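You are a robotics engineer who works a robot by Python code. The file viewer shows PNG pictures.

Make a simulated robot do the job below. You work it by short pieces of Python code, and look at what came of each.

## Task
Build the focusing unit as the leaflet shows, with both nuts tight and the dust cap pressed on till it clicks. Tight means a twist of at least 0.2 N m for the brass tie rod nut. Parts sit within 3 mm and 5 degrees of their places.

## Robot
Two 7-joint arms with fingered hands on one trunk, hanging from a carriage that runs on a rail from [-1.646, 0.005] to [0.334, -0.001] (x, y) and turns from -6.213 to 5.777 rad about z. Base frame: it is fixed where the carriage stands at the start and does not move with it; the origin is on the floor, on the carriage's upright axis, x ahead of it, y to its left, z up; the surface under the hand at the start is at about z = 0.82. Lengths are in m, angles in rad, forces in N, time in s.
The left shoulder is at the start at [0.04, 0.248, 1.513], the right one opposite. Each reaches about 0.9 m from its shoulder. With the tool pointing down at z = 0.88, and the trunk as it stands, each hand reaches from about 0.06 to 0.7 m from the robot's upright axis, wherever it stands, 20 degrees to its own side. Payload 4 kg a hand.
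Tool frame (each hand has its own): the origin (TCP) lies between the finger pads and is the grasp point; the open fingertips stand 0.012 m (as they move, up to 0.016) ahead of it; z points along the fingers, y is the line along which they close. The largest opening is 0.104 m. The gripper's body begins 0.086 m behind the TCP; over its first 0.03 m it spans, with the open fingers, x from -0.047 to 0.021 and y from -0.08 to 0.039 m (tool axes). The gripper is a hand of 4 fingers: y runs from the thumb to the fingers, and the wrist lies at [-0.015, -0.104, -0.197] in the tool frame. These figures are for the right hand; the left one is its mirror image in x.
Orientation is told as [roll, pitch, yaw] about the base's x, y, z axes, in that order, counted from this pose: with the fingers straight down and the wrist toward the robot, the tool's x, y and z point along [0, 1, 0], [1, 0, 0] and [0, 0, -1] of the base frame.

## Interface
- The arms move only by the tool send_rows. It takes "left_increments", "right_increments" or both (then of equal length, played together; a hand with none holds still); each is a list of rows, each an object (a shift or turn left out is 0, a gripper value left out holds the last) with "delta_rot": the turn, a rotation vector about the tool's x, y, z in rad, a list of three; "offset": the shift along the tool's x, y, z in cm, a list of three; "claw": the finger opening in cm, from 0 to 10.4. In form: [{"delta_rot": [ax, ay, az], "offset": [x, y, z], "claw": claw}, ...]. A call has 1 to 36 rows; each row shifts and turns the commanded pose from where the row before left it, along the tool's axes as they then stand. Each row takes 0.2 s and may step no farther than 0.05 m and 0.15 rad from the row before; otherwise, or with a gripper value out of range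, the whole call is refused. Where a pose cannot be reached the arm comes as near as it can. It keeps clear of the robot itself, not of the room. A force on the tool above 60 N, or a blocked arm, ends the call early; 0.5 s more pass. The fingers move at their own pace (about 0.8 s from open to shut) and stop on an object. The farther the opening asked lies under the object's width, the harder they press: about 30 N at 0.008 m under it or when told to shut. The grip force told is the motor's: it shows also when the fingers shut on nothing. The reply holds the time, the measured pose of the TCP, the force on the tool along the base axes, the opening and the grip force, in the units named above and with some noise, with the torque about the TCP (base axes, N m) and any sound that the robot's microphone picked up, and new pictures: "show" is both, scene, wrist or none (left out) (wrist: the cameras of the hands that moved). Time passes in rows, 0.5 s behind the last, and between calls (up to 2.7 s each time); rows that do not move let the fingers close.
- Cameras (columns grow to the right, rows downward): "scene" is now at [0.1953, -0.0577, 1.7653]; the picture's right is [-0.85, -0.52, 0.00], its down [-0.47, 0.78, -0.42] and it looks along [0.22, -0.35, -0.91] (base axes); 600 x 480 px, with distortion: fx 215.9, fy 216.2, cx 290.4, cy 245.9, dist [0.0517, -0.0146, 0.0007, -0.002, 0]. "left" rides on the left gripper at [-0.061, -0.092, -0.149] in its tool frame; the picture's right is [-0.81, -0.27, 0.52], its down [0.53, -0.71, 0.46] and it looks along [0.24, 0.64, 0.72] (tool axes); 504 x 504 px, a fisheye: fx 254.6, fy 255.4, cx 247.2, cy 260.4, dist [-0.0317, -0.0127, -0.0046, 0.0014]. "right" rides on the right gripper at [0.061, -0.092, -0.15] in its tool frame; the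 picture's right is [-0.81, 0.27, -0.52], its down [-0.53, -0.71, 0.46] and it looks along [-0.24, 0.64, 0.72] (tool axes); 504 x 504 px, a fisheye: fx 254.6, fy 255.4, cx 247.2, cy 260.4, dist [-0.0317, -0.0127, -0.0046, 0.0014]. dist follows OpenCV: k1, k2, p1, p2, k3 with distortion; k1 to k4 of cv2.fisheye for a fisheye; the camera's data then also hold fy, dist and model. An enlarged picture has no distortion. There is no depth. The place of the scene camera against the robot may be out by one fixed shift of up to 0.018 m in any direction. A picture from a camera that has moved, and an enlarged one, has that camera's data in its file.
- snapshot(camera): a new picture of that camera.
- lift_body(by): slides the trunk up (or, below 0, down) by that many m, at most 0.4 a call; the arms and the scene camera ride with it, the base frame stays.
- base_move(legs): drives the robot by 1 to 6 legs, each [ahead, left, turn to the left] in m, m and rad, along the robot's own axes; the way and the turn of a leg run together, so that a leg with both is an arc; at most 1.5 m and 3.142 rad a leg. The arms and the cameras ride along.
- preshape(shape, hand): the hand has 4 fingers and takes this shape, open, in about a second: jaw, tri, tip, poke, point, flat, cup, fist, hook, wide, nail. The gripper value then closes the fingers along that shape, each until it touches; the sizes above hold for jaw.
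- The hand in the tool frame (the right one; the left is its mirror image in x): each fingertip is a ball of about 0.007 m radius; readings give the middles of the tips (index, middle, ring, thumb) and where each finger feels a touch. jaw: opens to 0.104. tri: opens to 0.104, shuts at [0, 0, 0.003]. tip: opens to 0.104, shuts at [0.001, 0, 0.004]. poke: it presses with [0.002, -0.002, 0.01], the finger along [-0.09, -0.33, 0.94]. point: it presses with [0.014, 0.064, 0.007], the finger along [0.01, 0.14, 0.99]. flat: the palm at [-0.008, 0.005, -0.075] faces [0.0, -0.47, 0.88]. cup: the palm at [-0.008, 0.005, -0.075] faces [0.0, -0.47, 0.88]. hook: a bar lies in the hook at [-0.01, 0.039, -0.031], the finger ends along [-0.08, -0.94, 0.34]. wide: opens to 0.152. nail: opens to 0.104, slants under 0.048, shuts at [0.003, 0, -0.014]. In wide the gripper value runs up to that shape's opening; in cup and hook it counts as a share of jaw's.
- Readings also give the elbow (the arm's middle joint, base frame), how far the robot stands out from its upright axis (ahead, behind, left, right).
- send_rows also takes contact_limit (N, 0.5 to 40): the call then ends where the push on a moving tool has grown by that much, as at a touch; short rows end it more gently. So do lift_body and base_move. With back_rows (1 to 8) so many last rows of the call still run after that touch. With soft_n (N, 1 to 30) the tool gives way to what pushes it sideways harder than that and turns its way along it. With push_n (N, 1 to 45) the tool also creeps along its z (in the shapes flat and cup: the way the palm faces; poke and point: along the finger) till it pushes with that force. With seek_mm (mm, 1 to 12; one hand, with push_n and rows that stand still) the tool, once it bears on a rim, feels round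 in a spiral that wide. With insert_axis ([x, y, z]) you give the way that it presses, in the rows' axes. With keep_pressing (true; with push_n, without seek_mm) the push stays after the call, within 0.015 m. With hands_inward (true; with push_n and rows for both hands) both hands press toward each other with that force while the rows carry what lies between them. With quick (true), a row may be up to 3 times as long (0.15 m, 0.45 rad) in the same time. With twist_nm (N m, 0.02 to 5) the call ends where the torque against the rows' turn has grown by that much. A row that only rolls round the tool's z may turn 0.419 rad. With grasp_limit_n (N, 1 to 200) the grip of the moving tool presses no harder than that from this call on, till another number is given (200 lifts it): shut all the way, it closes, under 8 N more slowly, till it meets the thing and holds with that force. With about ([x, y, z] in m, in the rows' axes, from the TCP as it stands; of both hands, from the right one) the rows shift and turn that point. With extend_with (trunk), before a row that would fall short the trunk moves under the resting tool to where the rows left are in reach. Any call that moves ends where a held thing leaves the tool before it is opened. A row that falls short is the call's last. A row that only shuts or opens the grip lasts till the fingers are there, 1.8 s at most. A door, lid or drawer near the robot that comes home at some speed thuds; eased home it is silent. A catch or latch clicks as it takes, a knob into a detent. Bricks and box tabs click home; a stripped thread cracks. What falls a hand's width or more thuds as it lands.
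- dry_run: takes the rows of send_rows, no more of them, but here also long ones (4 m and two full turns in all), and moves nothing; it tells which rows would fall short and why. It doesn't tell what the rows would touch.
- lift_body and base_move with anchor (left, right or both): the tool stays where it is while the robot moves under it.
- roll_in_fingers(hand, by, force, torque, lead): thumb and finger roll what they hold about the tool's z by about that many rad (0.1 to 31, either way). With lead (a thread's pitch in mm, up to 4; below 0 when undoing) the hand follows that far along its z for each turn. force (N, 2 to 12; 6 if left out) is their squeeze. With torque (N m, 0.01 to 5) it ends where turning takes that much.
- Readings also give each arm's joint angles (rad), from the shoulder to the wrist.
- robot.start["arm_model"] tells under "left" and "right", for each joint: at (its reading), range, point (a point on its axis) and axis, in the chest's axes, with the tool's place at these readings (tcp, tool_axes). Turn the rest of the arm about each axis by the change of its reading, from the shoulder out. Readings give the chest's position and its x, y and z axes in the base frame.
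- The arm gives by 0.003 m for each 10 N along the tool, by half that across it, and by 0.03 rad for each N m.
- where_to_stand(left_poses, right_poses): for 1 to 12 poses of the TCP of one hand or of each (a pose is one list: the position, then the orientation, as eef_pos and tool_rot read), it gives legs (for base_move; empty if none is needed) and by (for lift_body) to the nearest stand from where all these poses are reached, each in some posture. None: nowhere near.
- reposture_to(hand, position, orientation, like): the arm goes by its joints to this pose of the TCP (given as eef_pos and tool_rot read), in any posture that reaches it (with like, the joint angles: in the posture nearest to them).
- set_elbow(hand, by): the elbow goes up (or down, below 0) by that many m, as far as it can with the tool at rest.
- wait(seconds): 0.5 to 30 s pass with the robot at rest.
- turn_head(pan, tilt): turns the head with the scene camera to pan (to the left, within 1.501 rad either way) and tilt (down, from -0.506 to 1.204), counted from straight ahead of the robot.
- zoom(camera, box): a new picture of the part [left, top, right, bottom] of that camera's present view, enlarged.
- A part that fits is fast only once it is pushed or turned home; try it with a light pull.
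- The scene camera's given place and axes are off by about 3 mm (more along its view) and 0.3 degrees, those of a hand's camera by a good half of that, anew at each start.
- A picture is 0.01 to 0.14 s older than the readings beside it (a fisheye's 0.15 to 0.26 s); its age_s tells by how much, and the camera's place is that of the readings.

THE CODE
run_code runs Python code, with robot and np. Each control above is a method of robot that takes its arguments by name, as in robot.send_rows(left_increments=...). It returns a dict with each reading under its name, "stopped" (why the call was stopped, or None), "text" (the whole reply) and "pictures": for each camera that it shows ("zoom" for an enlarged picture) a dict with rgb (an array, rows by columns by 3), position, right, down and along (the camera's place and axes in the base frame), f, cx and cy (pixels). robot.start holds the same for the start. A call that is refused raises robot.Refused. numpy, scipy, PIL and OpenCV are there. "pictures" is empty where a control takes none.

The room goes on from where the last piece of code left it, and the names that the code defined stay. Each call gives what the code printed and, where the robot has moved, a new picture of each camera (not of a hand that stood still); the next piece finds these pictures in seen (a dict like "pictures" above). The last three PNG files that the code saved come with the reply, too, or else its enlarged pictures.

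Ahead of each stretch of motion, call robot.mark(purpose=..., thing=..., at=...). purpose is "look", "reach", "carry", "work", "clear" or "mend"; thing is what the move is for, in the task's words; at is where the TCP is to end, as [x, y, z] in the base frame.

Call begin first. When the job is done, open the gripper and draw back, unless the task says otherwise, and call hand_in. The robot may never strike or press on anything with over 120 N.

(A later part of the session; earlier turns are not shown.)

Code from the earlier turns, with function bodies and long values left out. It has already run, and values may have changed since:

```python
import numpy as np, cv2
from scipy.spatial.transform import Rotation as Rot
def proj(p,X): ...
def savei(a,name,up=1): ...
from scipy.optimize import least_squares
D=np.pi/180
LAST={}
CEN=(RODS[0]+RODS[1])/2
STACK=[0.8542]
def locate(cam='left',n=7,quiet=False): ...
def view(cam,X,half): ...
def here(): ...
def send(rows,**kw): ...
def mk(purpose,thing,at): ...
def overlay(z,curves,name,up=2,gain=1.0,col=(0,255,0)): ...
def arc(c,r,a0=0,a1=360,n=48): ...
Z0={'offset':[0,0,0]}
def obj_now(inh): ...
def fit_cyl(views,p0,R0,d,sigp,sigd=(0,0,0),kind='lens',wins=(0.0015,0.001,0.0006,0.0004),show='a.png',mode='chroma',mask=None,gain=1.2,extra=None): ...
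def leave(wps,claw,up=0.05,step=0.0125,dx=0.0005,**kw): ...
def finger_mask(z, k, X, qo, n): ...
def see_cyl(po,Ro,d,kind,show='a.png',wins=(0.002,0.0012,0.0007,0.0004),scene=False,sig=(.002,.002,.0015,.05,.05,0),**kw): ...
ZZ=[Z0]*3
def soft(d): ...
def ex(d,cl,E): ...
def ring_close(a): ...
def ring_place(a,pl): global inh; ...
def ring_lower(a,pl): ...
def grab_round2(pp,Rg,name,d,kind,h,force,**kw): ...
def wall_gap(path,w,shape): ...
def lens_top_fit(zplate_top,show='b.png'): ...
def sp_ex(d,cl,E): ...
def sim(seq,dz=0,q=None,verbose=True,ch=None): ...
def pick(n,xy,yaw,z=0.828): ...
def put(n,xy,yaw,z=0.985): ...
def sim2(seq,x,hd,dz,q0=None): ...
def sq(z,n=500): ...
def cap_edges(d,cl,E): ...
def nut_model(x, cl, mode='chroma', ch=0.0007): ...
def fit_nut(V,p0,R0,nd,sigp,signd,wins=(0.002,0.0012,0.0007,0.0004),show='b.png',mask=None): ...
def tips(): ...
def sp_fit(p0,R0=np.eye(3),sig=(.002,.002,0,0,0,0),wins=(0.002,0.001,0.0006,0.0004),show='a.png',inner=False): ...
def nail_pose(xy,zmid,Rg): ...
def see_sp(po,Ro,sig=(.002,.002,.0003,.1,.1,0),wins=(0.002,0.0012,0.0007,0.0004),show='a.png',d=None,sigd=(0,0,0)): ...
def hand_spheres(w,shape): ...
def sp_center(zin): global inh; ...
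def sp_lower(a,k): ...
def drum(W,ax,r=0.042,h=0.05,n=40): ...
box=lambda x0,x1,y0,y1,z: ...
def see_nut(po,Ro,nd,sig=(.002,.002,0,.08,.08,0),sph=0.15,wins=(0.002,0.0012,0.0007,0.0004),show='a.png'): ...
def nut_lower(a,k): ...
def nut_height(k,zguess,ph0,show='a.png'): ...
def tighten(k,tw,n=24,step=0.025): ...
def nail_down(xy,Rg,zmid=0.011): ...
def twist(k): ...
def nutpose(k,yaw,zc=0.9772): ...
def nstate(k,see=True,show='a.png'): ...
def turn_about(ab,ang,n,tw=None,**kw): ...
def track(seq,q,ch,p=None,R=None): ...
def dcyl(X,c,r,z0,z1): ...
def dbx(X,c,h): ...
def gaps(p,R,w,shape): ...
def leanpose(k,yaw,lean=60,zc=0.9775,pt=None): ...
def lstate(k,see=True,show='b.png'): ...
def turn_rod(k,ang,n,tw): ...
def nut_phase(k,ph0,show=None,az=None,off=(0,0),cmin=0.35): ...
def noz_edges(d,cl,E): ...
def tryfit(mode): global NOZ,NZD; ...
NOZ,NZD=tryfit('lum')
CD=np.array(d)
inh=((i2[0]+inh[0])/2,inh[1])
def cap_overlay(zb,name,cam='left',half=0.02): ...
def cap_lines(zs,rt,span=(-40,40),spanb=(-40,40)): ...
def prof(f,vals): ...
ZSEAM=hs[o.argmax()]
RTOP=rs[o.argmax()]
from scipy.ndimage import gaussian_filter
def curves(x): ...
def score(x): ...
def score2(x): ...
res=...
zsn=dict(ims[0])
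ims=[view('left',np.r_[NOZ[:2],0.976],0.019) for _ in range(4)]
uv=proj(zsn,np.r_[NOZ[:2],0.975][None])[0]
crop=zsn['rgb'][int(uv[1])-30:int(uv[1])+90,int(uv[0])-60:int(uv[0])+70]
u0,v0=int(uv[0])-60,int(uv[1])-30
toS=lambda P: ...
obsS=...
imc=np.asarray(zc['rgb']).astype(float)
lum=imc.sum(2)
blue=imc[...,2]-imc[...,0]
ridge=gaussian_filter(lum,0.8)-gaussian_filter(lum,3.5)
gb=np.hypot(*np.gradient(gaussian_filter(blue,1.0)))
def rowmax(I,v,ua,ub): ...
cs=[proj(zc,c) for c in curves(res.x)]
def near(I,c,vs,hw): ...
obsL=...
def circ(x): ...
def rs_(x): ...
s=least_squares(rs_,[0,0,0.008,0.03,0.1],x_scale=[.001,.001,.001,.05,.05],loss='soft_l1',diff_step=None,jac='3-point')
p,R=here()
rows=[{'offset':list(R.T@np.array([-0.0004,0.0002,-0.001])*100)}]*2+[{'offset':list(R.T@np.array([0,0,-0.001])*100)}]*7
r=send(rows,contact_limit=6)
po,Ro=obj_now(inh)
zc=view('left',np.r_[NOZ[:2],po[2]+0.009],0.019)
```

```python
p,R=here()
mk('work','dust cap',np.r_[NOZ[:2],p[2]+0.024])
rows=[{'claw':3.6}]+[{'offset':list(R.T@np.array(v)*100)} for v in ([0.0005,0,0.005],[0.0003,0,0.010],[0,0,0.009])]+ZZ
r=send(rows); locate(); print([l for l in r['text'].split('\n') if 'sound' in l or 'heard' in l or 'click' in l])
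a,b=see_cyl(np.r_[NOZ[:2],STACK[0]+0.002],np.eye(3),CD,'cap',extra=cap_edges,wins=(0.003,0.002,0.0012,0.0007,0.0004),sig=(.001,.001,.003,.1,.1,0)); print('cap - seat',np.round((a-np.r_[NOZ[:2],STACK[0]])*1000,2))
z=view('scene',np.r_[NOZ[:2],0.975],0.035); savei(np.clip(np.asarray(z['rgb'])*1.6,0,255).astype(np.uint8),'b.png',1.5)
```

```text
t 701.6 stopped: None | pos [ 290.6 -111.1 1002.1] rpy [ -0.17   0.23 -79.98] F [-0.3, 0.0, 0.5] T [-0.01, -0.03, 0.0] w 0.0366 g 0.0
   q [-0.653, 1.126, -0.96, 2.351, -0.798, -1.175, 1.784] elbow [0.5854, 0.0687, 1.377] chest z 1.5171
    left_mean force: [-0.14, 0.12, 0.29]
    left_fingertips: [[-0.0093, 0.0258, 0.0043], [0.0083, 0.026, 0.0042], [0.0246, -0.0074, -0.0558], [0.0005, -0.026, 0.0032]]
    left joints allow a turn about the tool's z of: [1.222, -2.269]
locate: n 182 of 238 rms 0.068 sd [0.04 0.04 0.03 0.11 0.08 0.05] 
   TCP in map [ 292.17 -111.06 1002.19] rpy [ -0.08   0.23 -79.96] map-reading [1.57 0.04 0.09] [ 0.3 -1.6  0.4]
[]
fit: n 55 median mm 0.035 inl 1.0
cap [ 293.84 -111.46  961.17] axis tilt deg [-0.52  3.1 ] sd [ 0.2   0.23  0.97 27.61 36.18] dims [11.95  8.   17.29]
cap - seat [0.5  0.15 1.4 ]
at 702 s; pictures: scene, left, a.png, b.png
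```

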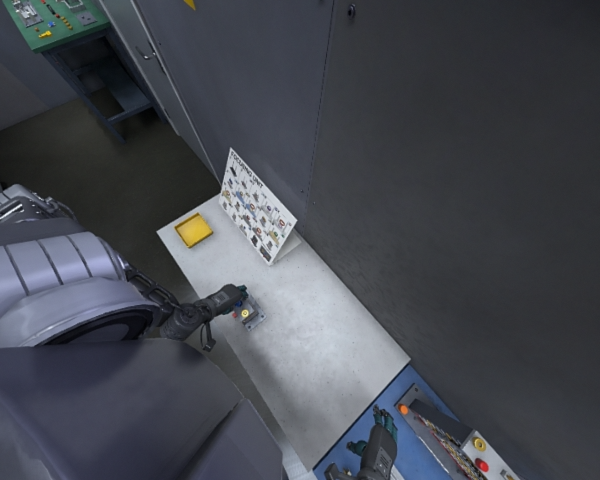

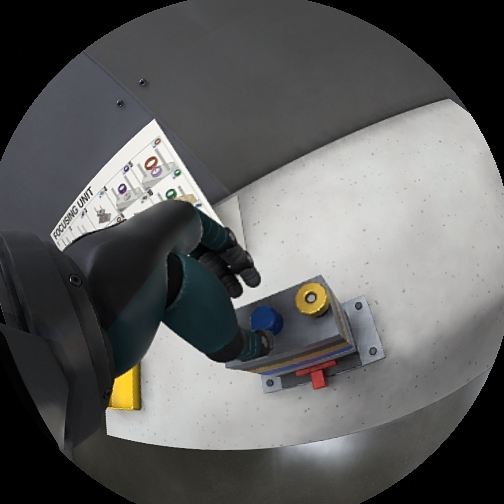

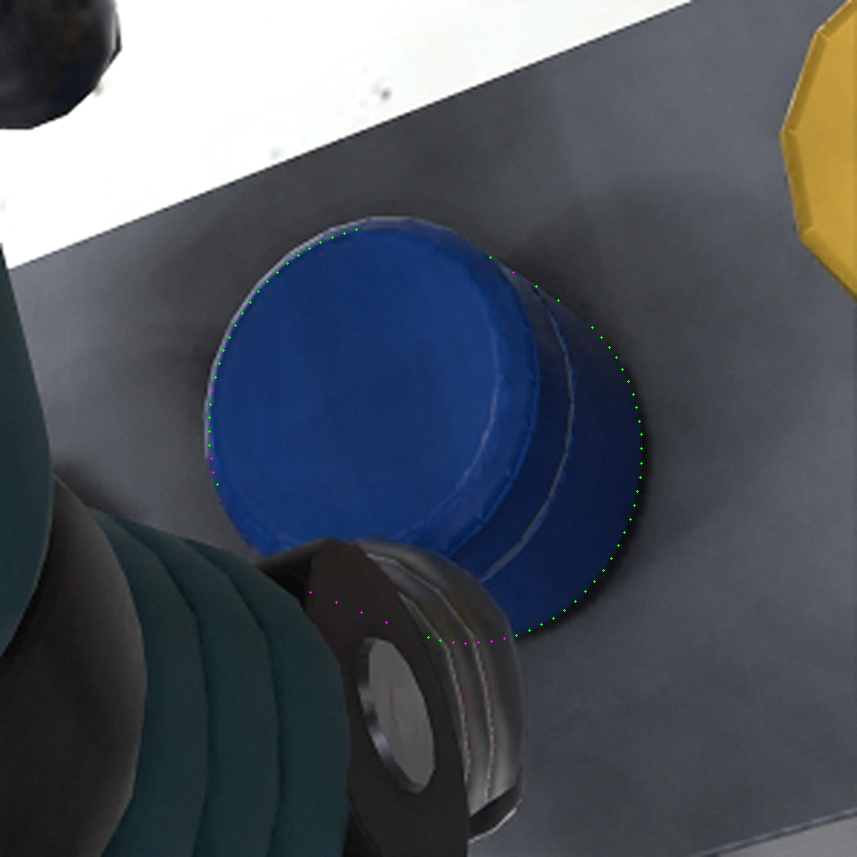

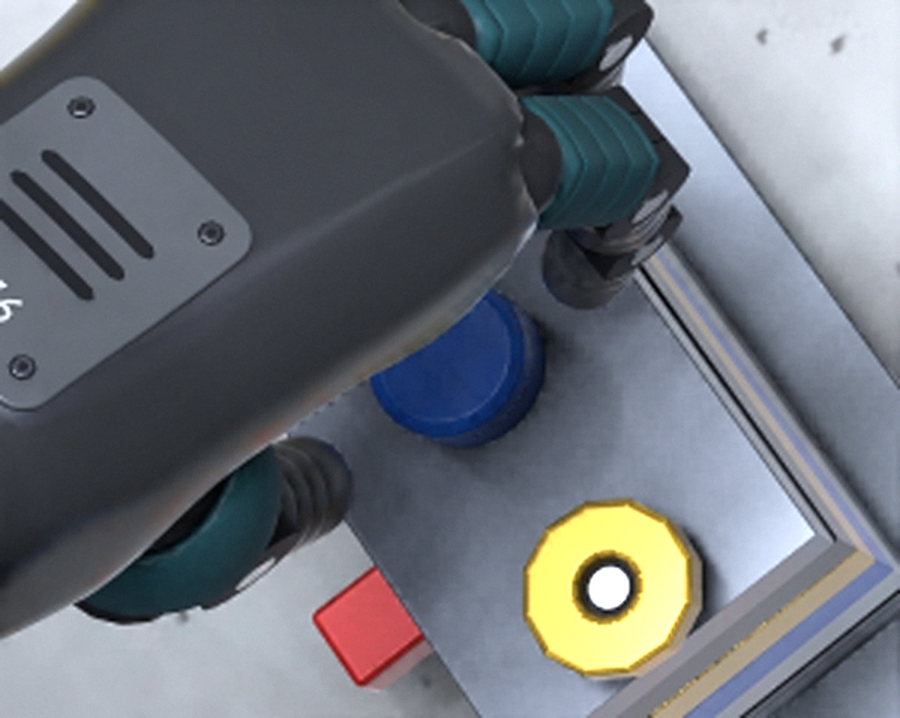

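```python
def cap_two(x0=(0.0003,0,0.0015),show='a.png',half=0.019):
    Vs=[view('left',np.r_[NOZ[:2],0.970],half),view('scene',np.r_[NOZ[:2],0.972],0.03)]
    def ex(d,cl,E):
        az=np.arctan2(cl[1],cl[0])/D; far_=np.linalg.norm(cl)>0.5
        if far_: return [(arc([0,0,0.00035],CD[0]-0.00012,az-70,az+70,30),'chroma',0),cap_edges(d,cl,E)[0]]
        return [(arc([0,0,0.00035],CD[0]-0.00012,az-80,az+80,36),'chroma',0)]+list(E[2:4])+[(arc([0,0,ZSEAM],CD[0],az-40,az+50,24),'lum',0),(arc([0,0,CD[2]],RTOP,az-40,az+40,24),'lum',0)]
    a,b,_=fit_cyl(Vs,np.r_[NOZ[:2],STACK[0]]+x0,np.eye(3),CD,[.001,.001,.003,.1,.1,0],kind='cap',extra=ex,mask=finger_mask,wins=(0.0012,0.0007,0.0004),show=show,gain=1.8)
    print('cap - seat',np.round((a-np.r_[NOZ[:2],STACK[0]])*1000,2)); return a,b
a,b=cap_two()
```

```text
fit: n 96 median mm 0.067 inl 0.95
cap [ 293.85 -111.52  960.27] axis tilt deg [1.44 0.01] sd [0.09 0.06 0.17 5.02 4.35] dims [11.95  8.   17.29]
cap - seat [0.51 0.09 0.49]
at 702 s; pictures: a.png
```

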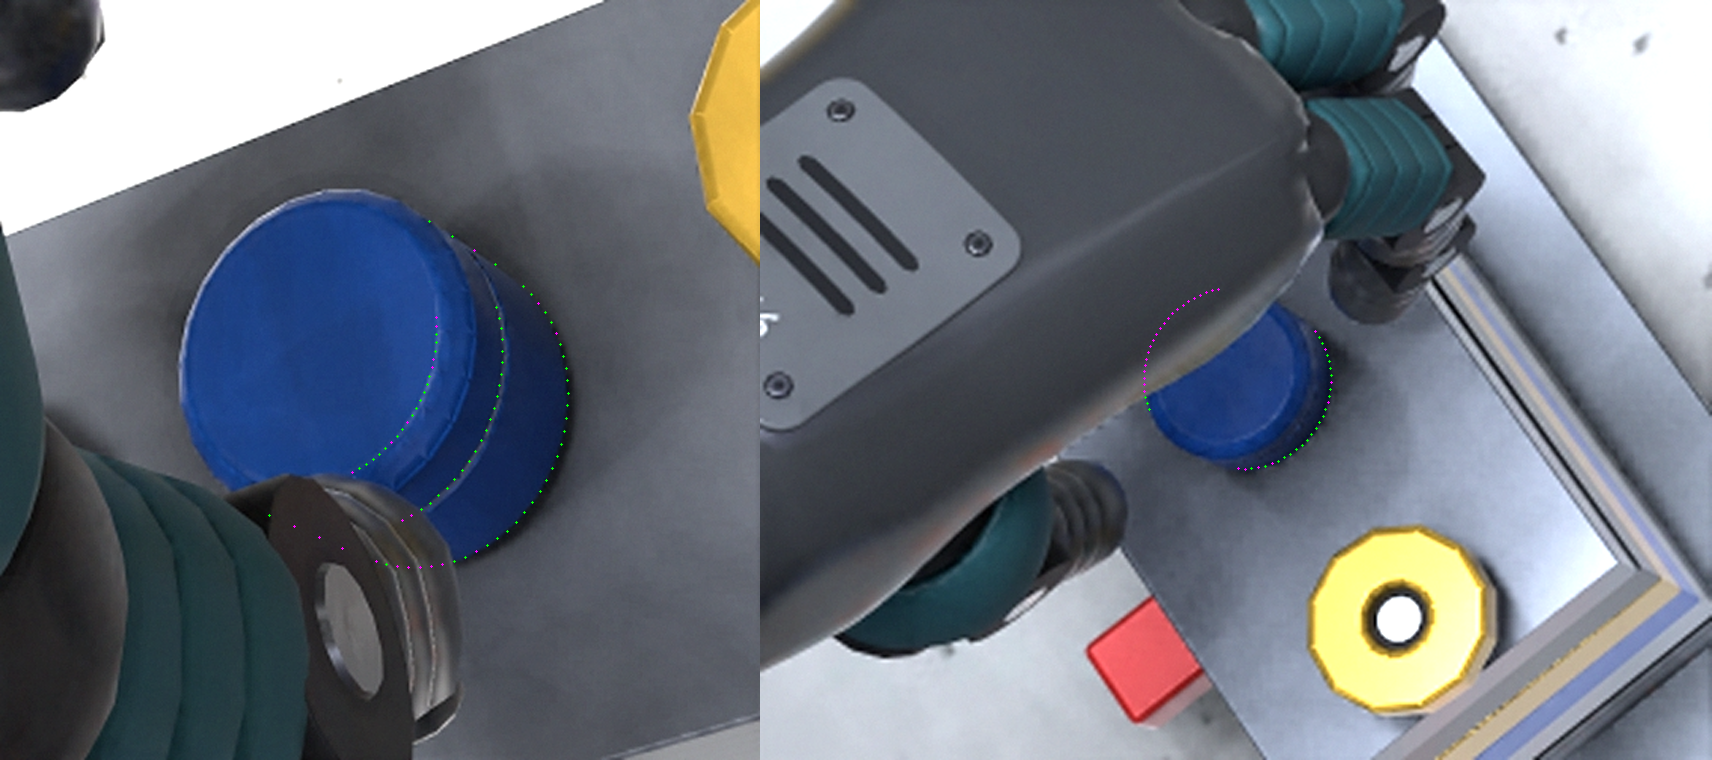

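```python
CAPXY=a[:2].copy(); ztop=a[2]+CD[2]
p,R=here(); tgt=np.r_[CAPXY,ztop+0.011+0.004]-R@np.array([0.0002,0.002,0]); e=tgt-p; print(np.round(e*1000,2))
mk('work','dust cap',tgt-[0,0,0.007])
d=np.r_[e[:2],0]
rows=[{'claw':0.0,'offset':list(R.T@(d+[0,0,e[2]*0.3])*100)},{'offset':list(R.T@np.array([0,0,e[2]*0.35])*100)},{'offset':list(R.T@np.array([0,0,e[2]*0.35])*100)},Z0]
r=send(rows); locate(); p,R=here(); t=np.array(LAST['left_fingertips']); print('tips rel cap top',np.round((p+t[[0,1,3]]@R.T-np.r_[CAPXY,ztop])*1000,1))
z=view('left',np.r_[NOZ[:2],0.978],0.03); savei(np.clip(np.asarray(z['rgb'])*1.4,0,255).astype(np.uint8),'a.png',1.5)
```

```text
[ 1.13  1.48 -9.63]
t 702.9 stopped: None | pos [ 291.3 -108.1  993.1] rpy [ -0.17   0.23 -79.98] F [0.2, 0.2, 0.0] T [-0.01, 0.0, -0.07] w 0.0044 g 0.1
   q [-0.649, 1.112, -0.962, 2.316, -0.808, -1.155, 1.798] elbow [0.585, 0.0698, 1.3742] chest z 1.5171
    left_fingertips: [[-0.0089, 0.0037, 0.0045], [0.0096, 0.0082, 0.004], [0.0246, -0.0074, -0.0558], [0.0, -0.0125, 0.0027]]
    left joints allow a turn about the tool's z of: [1.222, -2.269]
locate: n 188 of 247 rms 0.067 sd [0.04 0.04 0.03 0.11 0.08 0.05] 
   TCP in map [ 293.81 -109.04  992.11] rpy [ -0.11   0.2  -79.95] map-reading [ 2.51 -0.94 -0.99] [-0.3 -1.2  0.6]
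tips rel cap top [[-8.2 -2.7 10.1]
 [10.8 -3.9 10.5]
 [-2.2 14.8 11.9]]
at 703 s; pictures: scene, left, a.png
```

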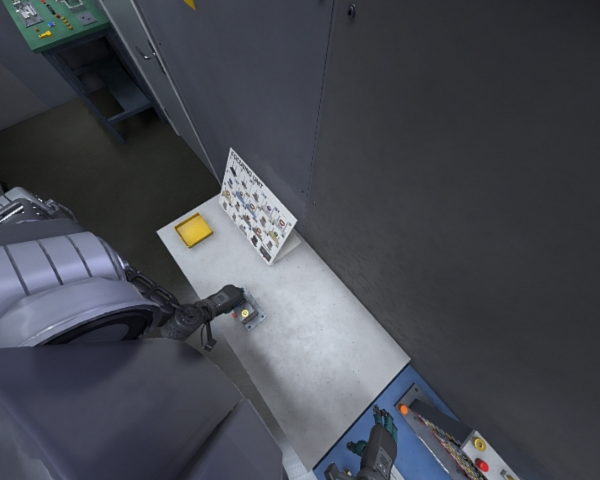

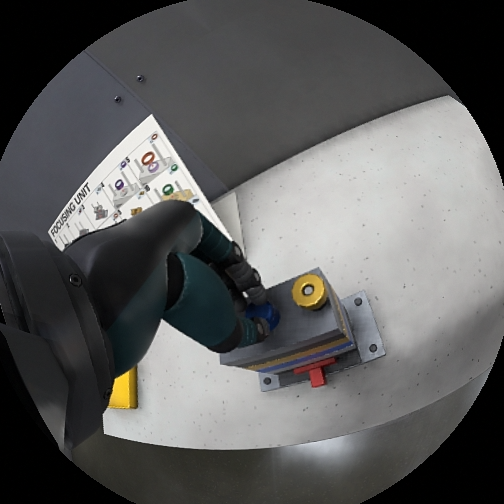

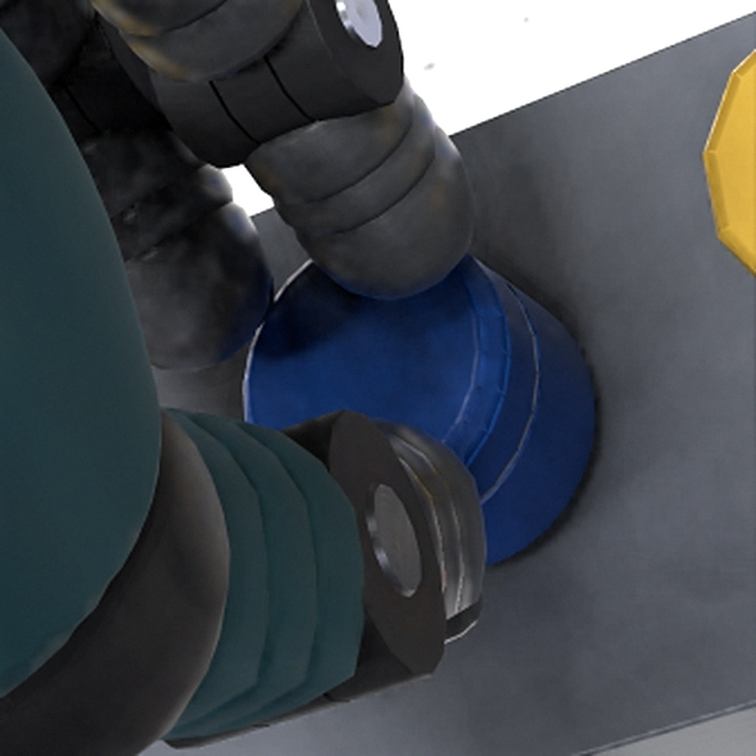

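```python
p,R=here()
rows=[{'offset':list(R.T@np.array([-0.0005,-0.0028,-0.0005])*100)},Z0]+[{'offset':list(R.T@np.array([0,0,-0.0015])*100)}]*11
r=send(rows,contact_limit=20); print(r['text'][-330:]); locate(); p,R=here(); t=np.array(LAST['left_fingertips']); print('tips rel cap top',np.round((p+t[[0,1,3]]@R.T-np.r_[CAPXY,ztop])*1000,1))
z=view('left',np.r_[NOZ[:2],0.972],0.025); savei(np.clip(np.asarray(z['rgb'])*1.4,0,255).astype(np.uint8),'a.png',1.5)
```

```text
t 705.4 stopped: stopped in row 10 (left hand): the force on the tool changed by as much as was asked; the commanded pose now lies on the row's line, as far along as the tool got | pos [ 291.5 -110.5  990.3] rpy [ -0.46   0.   -79.98] F [0.0, 0.4, 2.9] T [0.0, 0.0, -0.04] w 0.0001 g 10.1
   q [-0.644, 1.1, -0.955, 2.307, -0.805, -1.145, 1.794] elbow [0.5789, 0.0747, 1.3702] chest z 1.5169
    left_fingertips: [[-0.0076, 0.0008, 0.002], [0.0092, 0.0005, 0.003], [0.0252, -0.0035, -0.0666], [-0.0005, -0.0018, 0.0011]]
    left joints allow a turn about the tool's z of: [1.222, -2.269]
    heard: snap
    stopped in row 10 (left hand): the force on the tool changed by as much as was asked; the commanded pose now lies on the row's line, as far along as the tool got
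, 0.378]
chest position: [0.0567, 0.0007, 1.5169]
chest axes: [[0.0468, -0.9989, 0.0], [0.9989, 0.0468, 0.0], [0.0, 0.0, 1.0]]
head pan, tilt: [0.85, 1.201]
heard: snap
stopped in row 10 (left hand): the force on the tool changed by as much as was asked; the commanded pose now lies on the row's line, as far along as the tool got
locate: n 192 of 254 rms 0.078 sd [0.04 0.04 0.03 0.1  0.07 0.05] 
   TCP in map [ 292.42 -112.91  989.16] rpy [-4.000e-01  1.000e-02 -7.993e+01] map-reading [ 0.92 -2.41 -1.14] [ 0.3 -1.   1. ]
tips rel cap top [[-8.8 -3.5  9.7]
 [ 7.7 -0.3  8.5]
 [-2.2  0.3 10.5]]
at 705 s; pictures: scene, left, a.png
```

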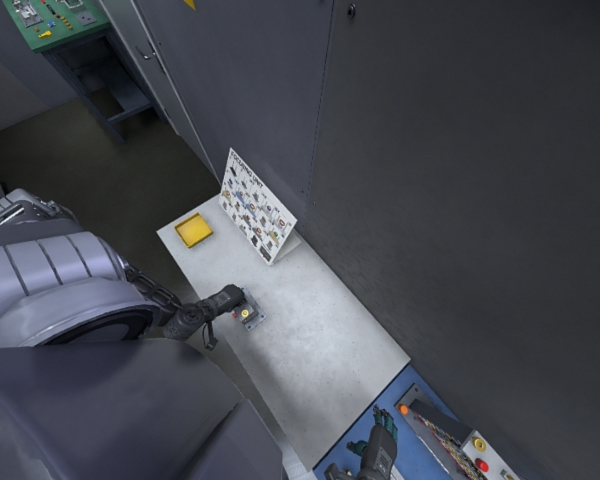

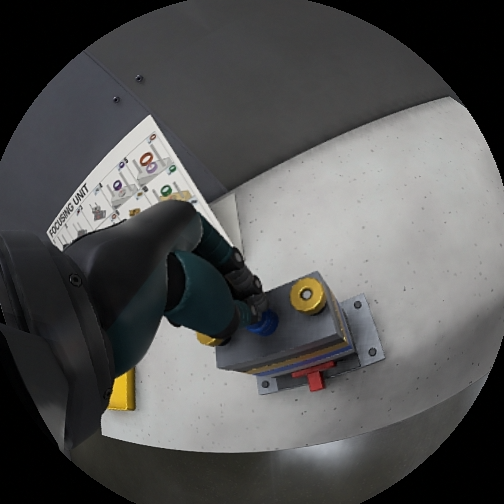

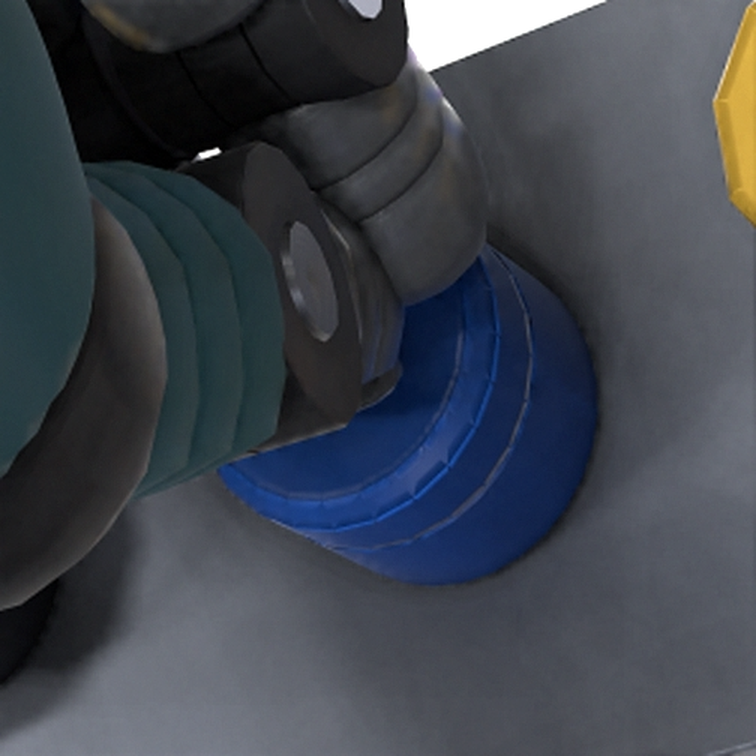

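```python
a,b=cap_two(x0=(0.0004,0,0.0))
p,R=here(); Rg=R; tg=np.r_[a[:2],STACK[0]+0.0168]-R@np.array([0.0005,-0.0005,0]); e=tg-p; print(np.round(e*1000,2))
mk('reach','dust cap',tg)
d=soft(e)
rows=[{'claw':3.6,'offset':list(R.T@np.array([0,0,0.003])*100)},{'offset':list(R.T@d*100)},Z0]+[{'offset':list(R.T@np.array([0,0,(e[2]-0.002)*f])*100)} for f in (0.4,0.4,0.2)]+ZZ
r=send(rows); locate(); p,R=here(); print('to go',np.round((tg-p)*1000,2))
a0,b0=cap_two(x0=(0.0004,0,0.0),show='b.png')
```

```text
fit: n 96 median mm 0.041 inl 0.91
cap [ 293.56 -111.09  959.93] axis tilt deg [1.04 1.25] sd [0.06 0.07 0.18 3.72 4.35] dims [11.95  8.   17.29]
cap - seat [0.21 0.52 0.16]
[  0.73   1.24 -12.59]
t 707.3 stopped: None | pos [ 293.2 -109.7  977. ] rpy [  0.11   0.   -79.98] F [0.8, -0.1, -0.7] T [0.02, 0.01, 0.02] w 0.035 g 0.1
   q [-0.641, 1.075, -0.958, 2.264, -0.819, -1.131, 1.799] elbow [0.5746, 0.0748, 1.3628] chest z 1.5171
    left_mean force: [-0.06, -0.15, 0.31]
    left_fingertips: [[-0.0097, 0.0245, 0.0045], [0.0091, 0.0254, 0.0038], [0.0249, -0.0065, -0.0548], [-0.0002, -0.0253, 0.0032]]
    left joints allow a turn about the tool's z of: [1.222, -2.443]
locate: n 173 of 235 rms 0.079 sd [0.04 0.04 0.03 0.11 0.08 0.05] 
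   TCP in map [ 293.96 -110.43  976.9 ] rpy [ 8.000e-02 -5.000e-02 -7.993e+01] map-reading [ 0.76 -0.73 -0.1 ] [-1.   0.4  0.9]
to go [-0.8  -1.24 -0.32]
fit: n 90 median mm 0.053 inl 0.98
cap [ 293.67 -111.38  959.17] axis tilt deg [ 1.46 -0.16] sd [0.07 0.07 0.19 6.   3.83] dims [11.95  8.   17.29]
cap - seat [ 0.33  0.23 -0.61]
at 707 s; pictures: scene, left, a.png, b.png
```

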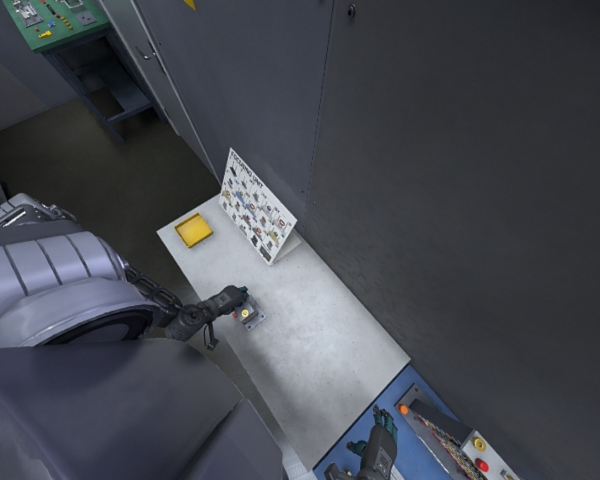

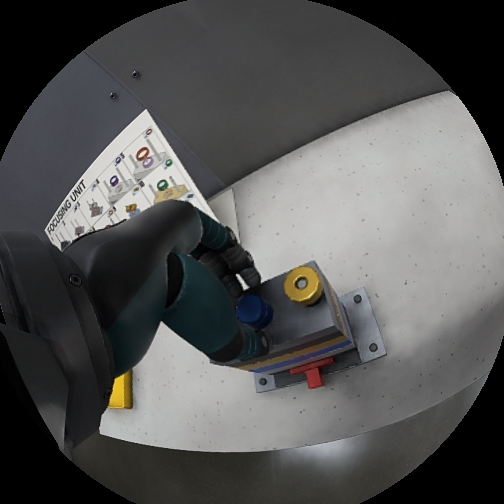

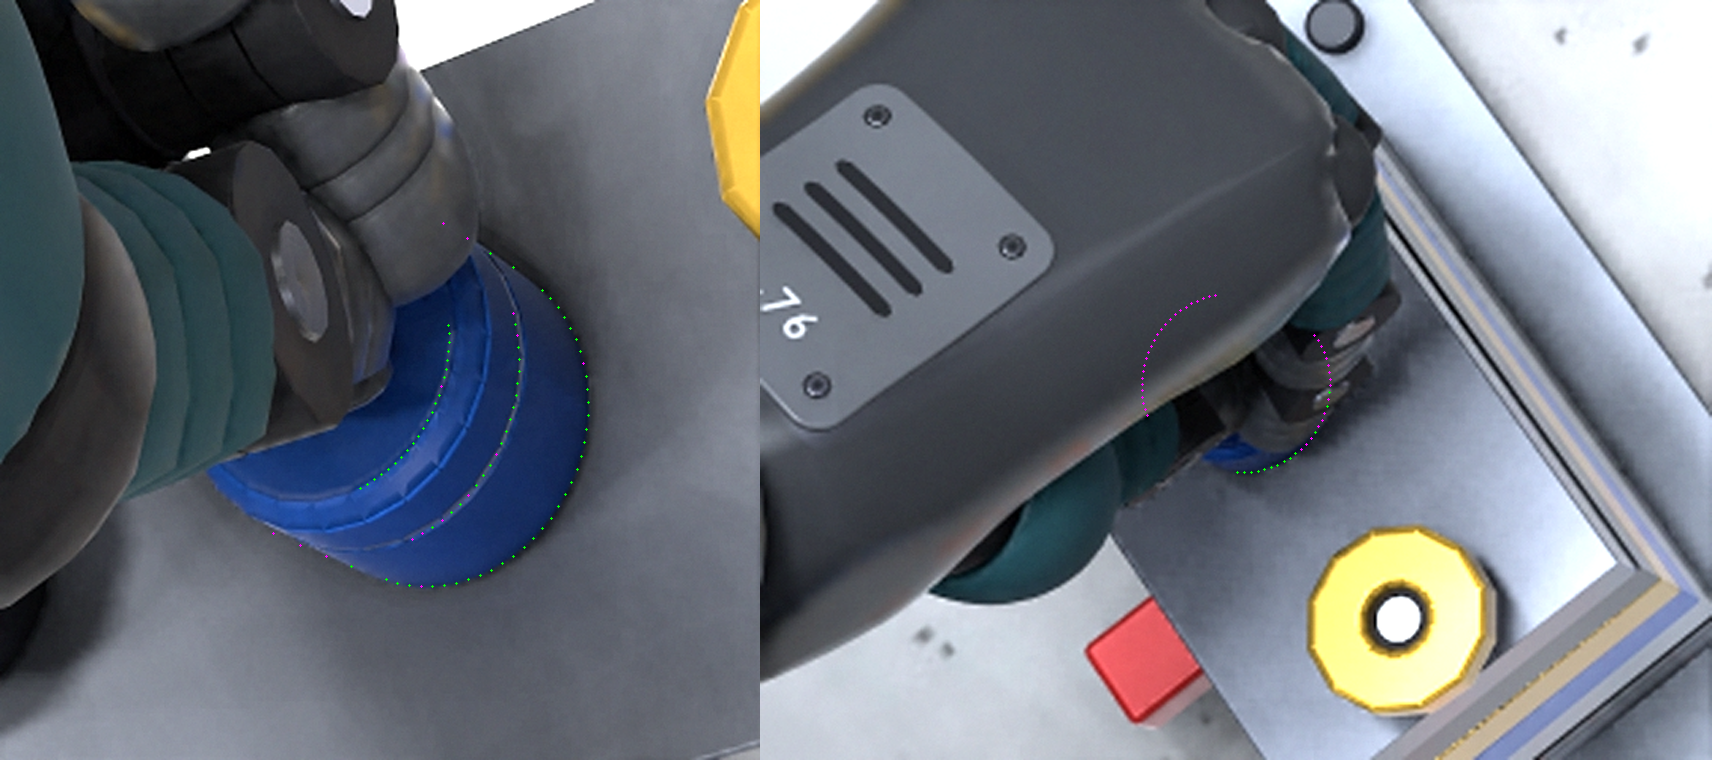

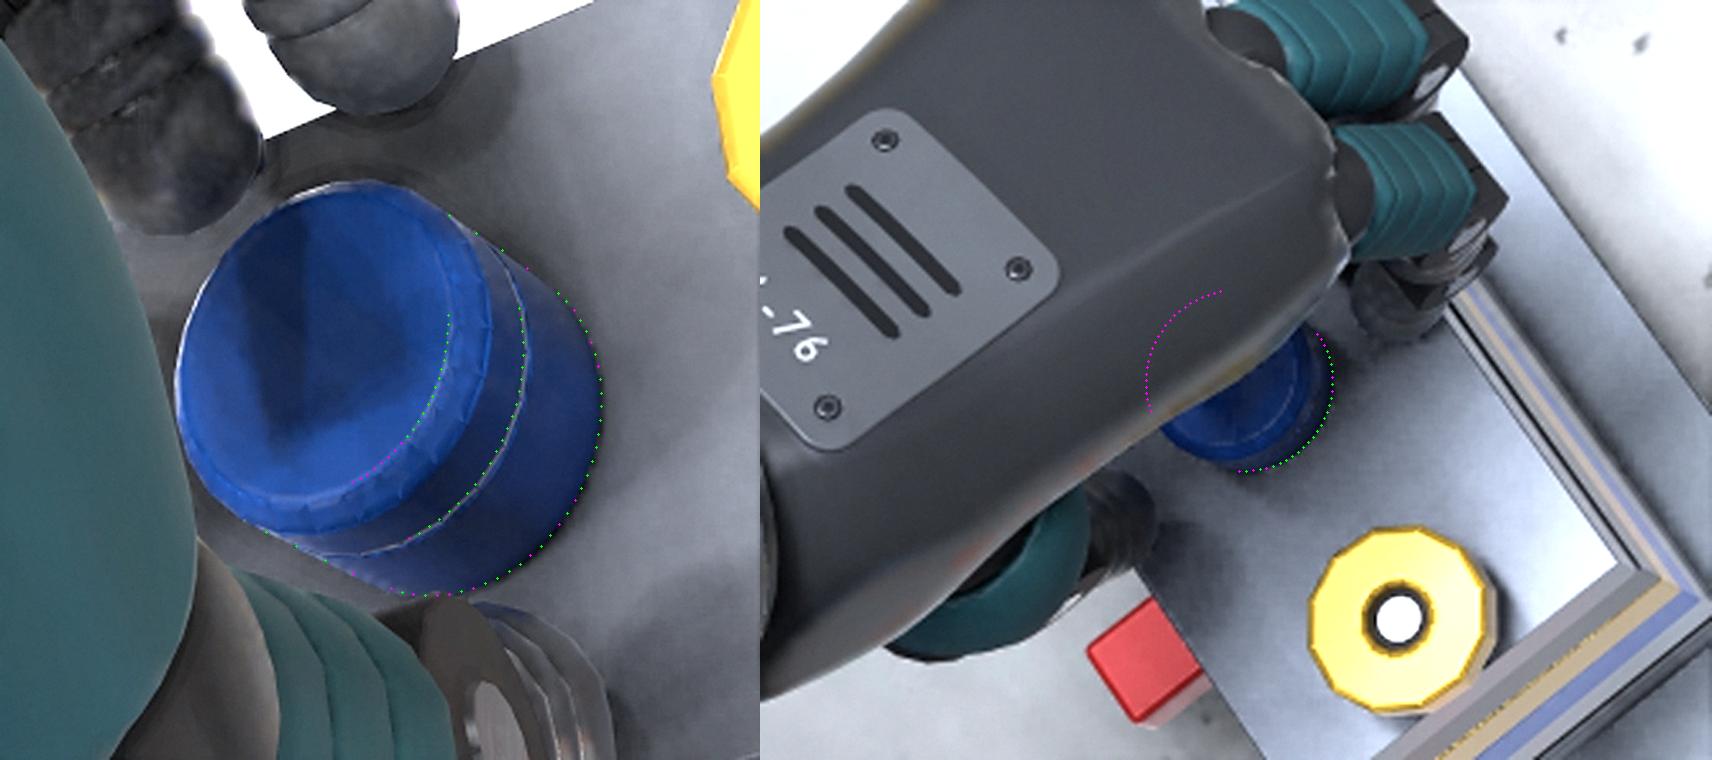

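```python
p,R=here(); e=(tg-p)*[0.7,0.7,0]
mk('work','dust cap',tg+[0,0,0.002])
r=send([{'offset':list(R.T@e*100),'claw':0.0},{'claw':0.0},Z0,Z0],grasp_limit_n=5); locate(); pA=here()[0]
r=send([{'offset':list(R.T@np.array([0,0,0.001])*100)}]*4+ZZ,contact_limit=2); locate(); print('hand rose mm',np.round((here()[0]-pA)*1000,2)); print(r['text'][-250:])
a1,b1=cap_two(x0=(0.0004,0,0.0),show='b.png')
```

```text
t 708.6 stopped: None | pos [ 292.6 -109.1  976.4] rpy [  0.11   0.   -80.1 ] F [0.4, 1.4, 0.2] T [0.0, 0.04, 0.03] w 0.017 g 5.1
   q [-0.639, 1.073, -0.958, 2.264, -0.815, -1.131, 1.796] elbow [0.5746, 0.0748, 1.3628] chest z 1.5171
    left_mean force: [0.14, 0.48, -0.03]
    left_fingertips: [[-0.009, 0.0152, 0.0032], [0.0081, 0.018, 0.0045], [0.0248, -0.0073, -0.0569], [-0.0006, -0.0173, 0.0028]]
    left_touch: [[-0.0064, 0.0102, 0.0042], [0.0069, 0.0114, 0.0035], -, [0.0003, -0.0115, 0.0034]]
    left joints allow a turn about the tool's z of: [1.222, -2.443]
locate: n 175 of 240 rms 0.075 sd [0.04 0.04 0.03 0.11 0.08 0.05] 
   TCP in map [ 293.45 -112.05  977.18] rpy [  0.08  -0.12 -79.93] map-reading [ 0.85 -2.95  0.78] [-2.1  0.3  2.9]
t 709.6 stopped: stopped in row 3 (left hand): the force on the tool changed by as much as was asked; the commanded pose now lies on the row's line, as far along as the tool got | pos [ 293.  -109.4  976.8] rpy [  0.    0.  -80.1] F [-0.8, 1.6, -0.7] T [-0.03, 0.0, 0.01] w 0.0159 g 5.1
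   q [-0.641, 1.075, -0.956, 2.265, -0.817, -1.129, 1.798] elbow [0.5726, 0.0723, 1.3652] chest z 1.5171
    left_fingertips: [[-0.0079, 0.0147, 0.0038], [0.0081, 0.018, 0.0045], [0.025, -0.0053, -0.0638], [-0.0006, -0.0173, 0.0028]]
    left_touch: [[-0.0065, 0.0099, 0.004], [0.0053, 0.0114, 0.0039], -, [-0.0006, -0.0118, 0.0033]]
    left joints allow a turn about the tool's z of: [1.222, -2.443]
    stopped in row 3 (left hand): the force on the tool changed by as much as was asked; the commanded pose now lies on the row's line, as far along as the tool got
locate: n 176 of 237 rms 0.066 sd [0.04 0.04 0.03 0.1  0.07 0.05] 
   TCP in map [ 293.39 -110.74  977.28] rpy [ 2.000e-02 -1.000e-02 -7.996e+01] map-reading [ 0.39 -1.34  0.48] [-0.1 -0.3  2.4]
hand rose mm [-0.06  1.31  0.11]
0.0002], [0.9989, 0.0468, -0.0002], [0.0002, -0.0002, 1.0]]
head pan, tilt: [0.85, 1.201]
stopped in row 3 (left hand): the force on the tool changed by as much as was asked; the commanded pose now lies on the row's line, as far along as the tool got
fit: n 73 median mm 0.045 inl 0.97
cap [ 294.   -111.4   958.86] axis tilt deg [ 0.73 -1.  ] sd [0.07 0.08 0.18 7.03 4.07] dims [11.95  8.   17.29]
cap - seat [ 0.66  0.21 -0.91]
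at 710 s; pictures: scene, left, b.png
```

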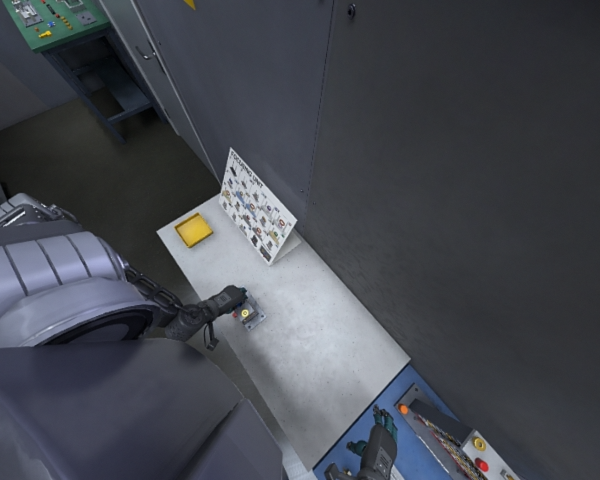

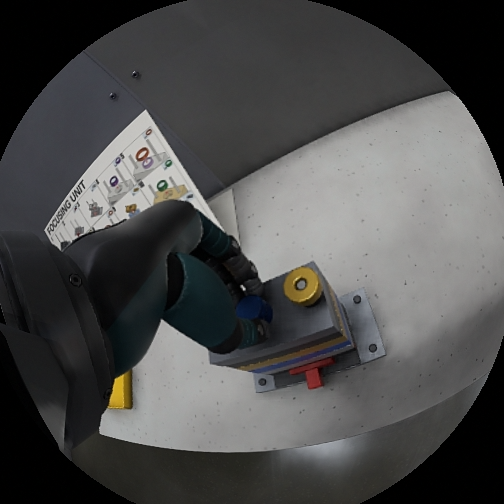

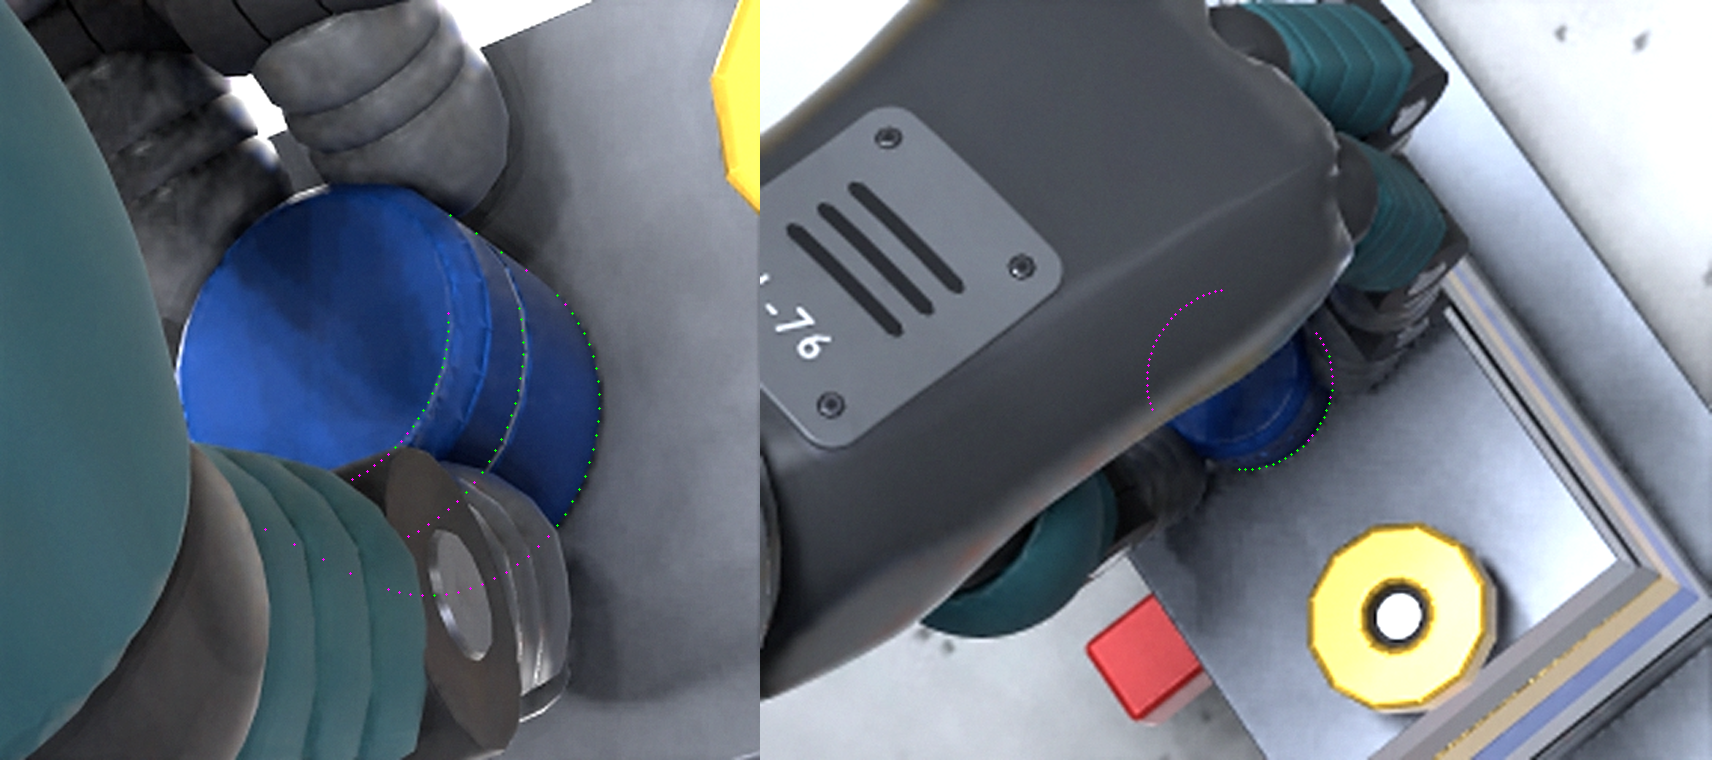

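```python
p,R=here(); pA=p
r=send([{'offset':list(R.T@np.array([0,0,0.001])*100)}]*2+[Z0]*4); locate(); print('hand rose mm',np.round((here()[0]-pA)*1000,2)); print(r['text'][-150:])
a1,b1=cap_two(x0=(0.0004,0,0.0),show='b.png')
```

```text
t 710.9 stopped: None | pos [ 292.6 -109.4  977.6] rpy [  0.11   0.   -80.1 ] F [-0.8, 1.9, -3.0] T [-0.02, 0.0, -0.04] w 0.016 g 4.7
   q [-0.641, 1.077, -0.956, 2.269, -0.815, -1.133, 1.796] elbow [0.577, 0.075, 1.3652] chest z 1.517
    left_mean force: [-1.58, 1.78, -3.79]
    left_fingertips: [[-0.0077, 0.0146, 0.0055], [0.0077, 0.016, 0.0044], [0.025, -0.0053, -0.0638], [-0.0006, -0.0173, 0.0028]]
    left_touch: [[-0.0058, 0.0096, 0.0048], [0.006, 0.0113, 0.0046], -, [-0.0007, -0.0115, 0.003]]
    left joints allow a turn about the tool's z of: [1.222, -2.269]
locate: n 174 of 219 rms 0.063 sd [0.04 0.04 0.03 0.1  0.08 0.05] 
   TCP in map [ 293.51 -110.79  978.27] rpy [ 6.000e-02 -0.000e+00 -7.996e+01] map-reading [ 0.91 -1.39  0.67] [-0.2  0.9  2.4]
hand rose mm [ 0.12 -0.05  0.98]
ion: [0.0565, 0.0009, 1.517]
chest axes: [[0.0468, -0.9989, -0.0003], [0.9989, 0.0468, -0.0003], [0.0003, -0.0003, 1.0]]
head pan, tilt: [0.85, 1.201]
fit: n 67 median mm 0.063 inl 0.97
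cap [ 294.22 -111.63  958.34] axis tilt deg [ 0.86 -1.13] sd [0.08 0.11 0.22 8.66 4.65] dims [11.95  8.   17.29]
cap - seat [ 0.88 -0.02 -1.44]
at 711 s; pictures: scene, b.png
```

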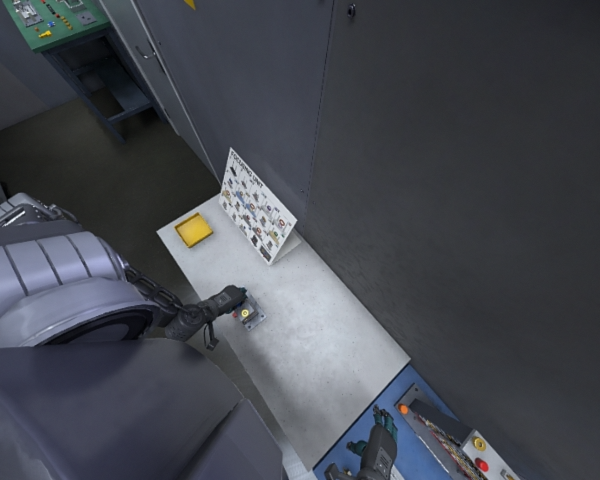

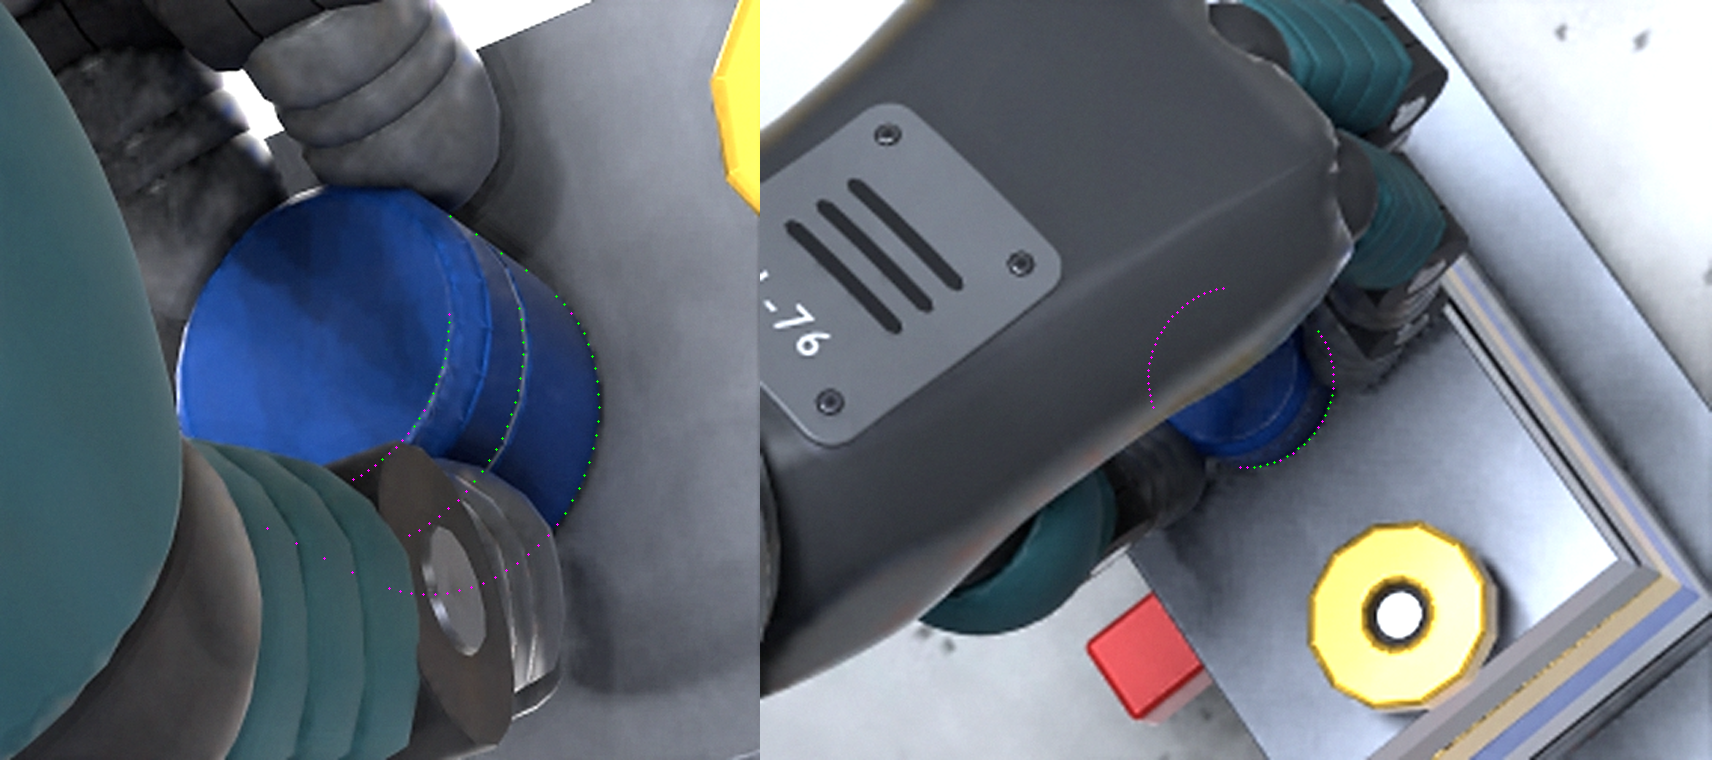

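```python
p,R=here(); end=np.array([0.42,-0.11,1.065])
rows=leave([(np.array([0.33,-0.11,1.055]),R),(end,R)],0.05,up=0.04,dx=0.0,v=0.03)
mk('clear','dust cap',end)
r=send(rows+[Z0]); locate(); print([l for l in r['text'].split('\n') if 'heard' in l])
z=view('scene',np.r_[CEN[:2],0.93],0.11); savei(z['rgb'],'a.png',1.5)
z=view('left',np.r_[CEN[:2],0.92],0.11); savei(z['rgb'],'b.png',1.8)
```

```text
rows 14 {'rodA': (np.float64(23.3), 0.0, 35), 'rodB': (np.float64(39.3), 0.0, 25), 'stack': (np.float64(8.5), 0.0, 33)} left hand would fall short: row 9 (row 9: joint 4 at its end (1 is at the shoulder); short by 0.007 m and 0.0 rad; another posture of the arm reaches the last pose; with extend_with the robot looks for a place from which the rows are in reach)
t 714.9 stopped: None | pos [ 335.1 -111.  1052.2] rpy [  0.    0.  -80.1] F [-0.4, -0.3, -0.6] T [0.03, -0.03, 0.01] w 0.05 g 0.1
   q [-0.747, 1.415, -0.888, 2.512, -0.778, -1.206, 1.95] elbow [0.6217, 0.02, 1.4488] chest z 1.517
    left_fingertips: [[-0.009, 0.0325, 0.0032], [0.0081, 0.0318, 0.0041], [0.025, -0.0068, -0.0559], [-0.0002, -0.0326, 0.004]]
    left hand out of reach, approached as far as the arm can: row 9 (row 9: joint 4 at its end (1 is at the shoulder); short by 0.008 m and 0.0 rad)
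    left joints allow a turn about the tool's z of: [2.269, -2.094]
locate: n 194 of 247 rms 0.088 sd [0.05 0.05 0.04 0.13 0.09 0.05] 
   TCP in map [ 336.85 -112.31 1052.24] rpy [ 4.e-02 -9.e-02 -8.e+01] map-reading [ 1.75 -1.31  0.04] [-1.4 -0.9  1.7]
[]
at 715 s; pictures: scene, left, a.png, b.png
```

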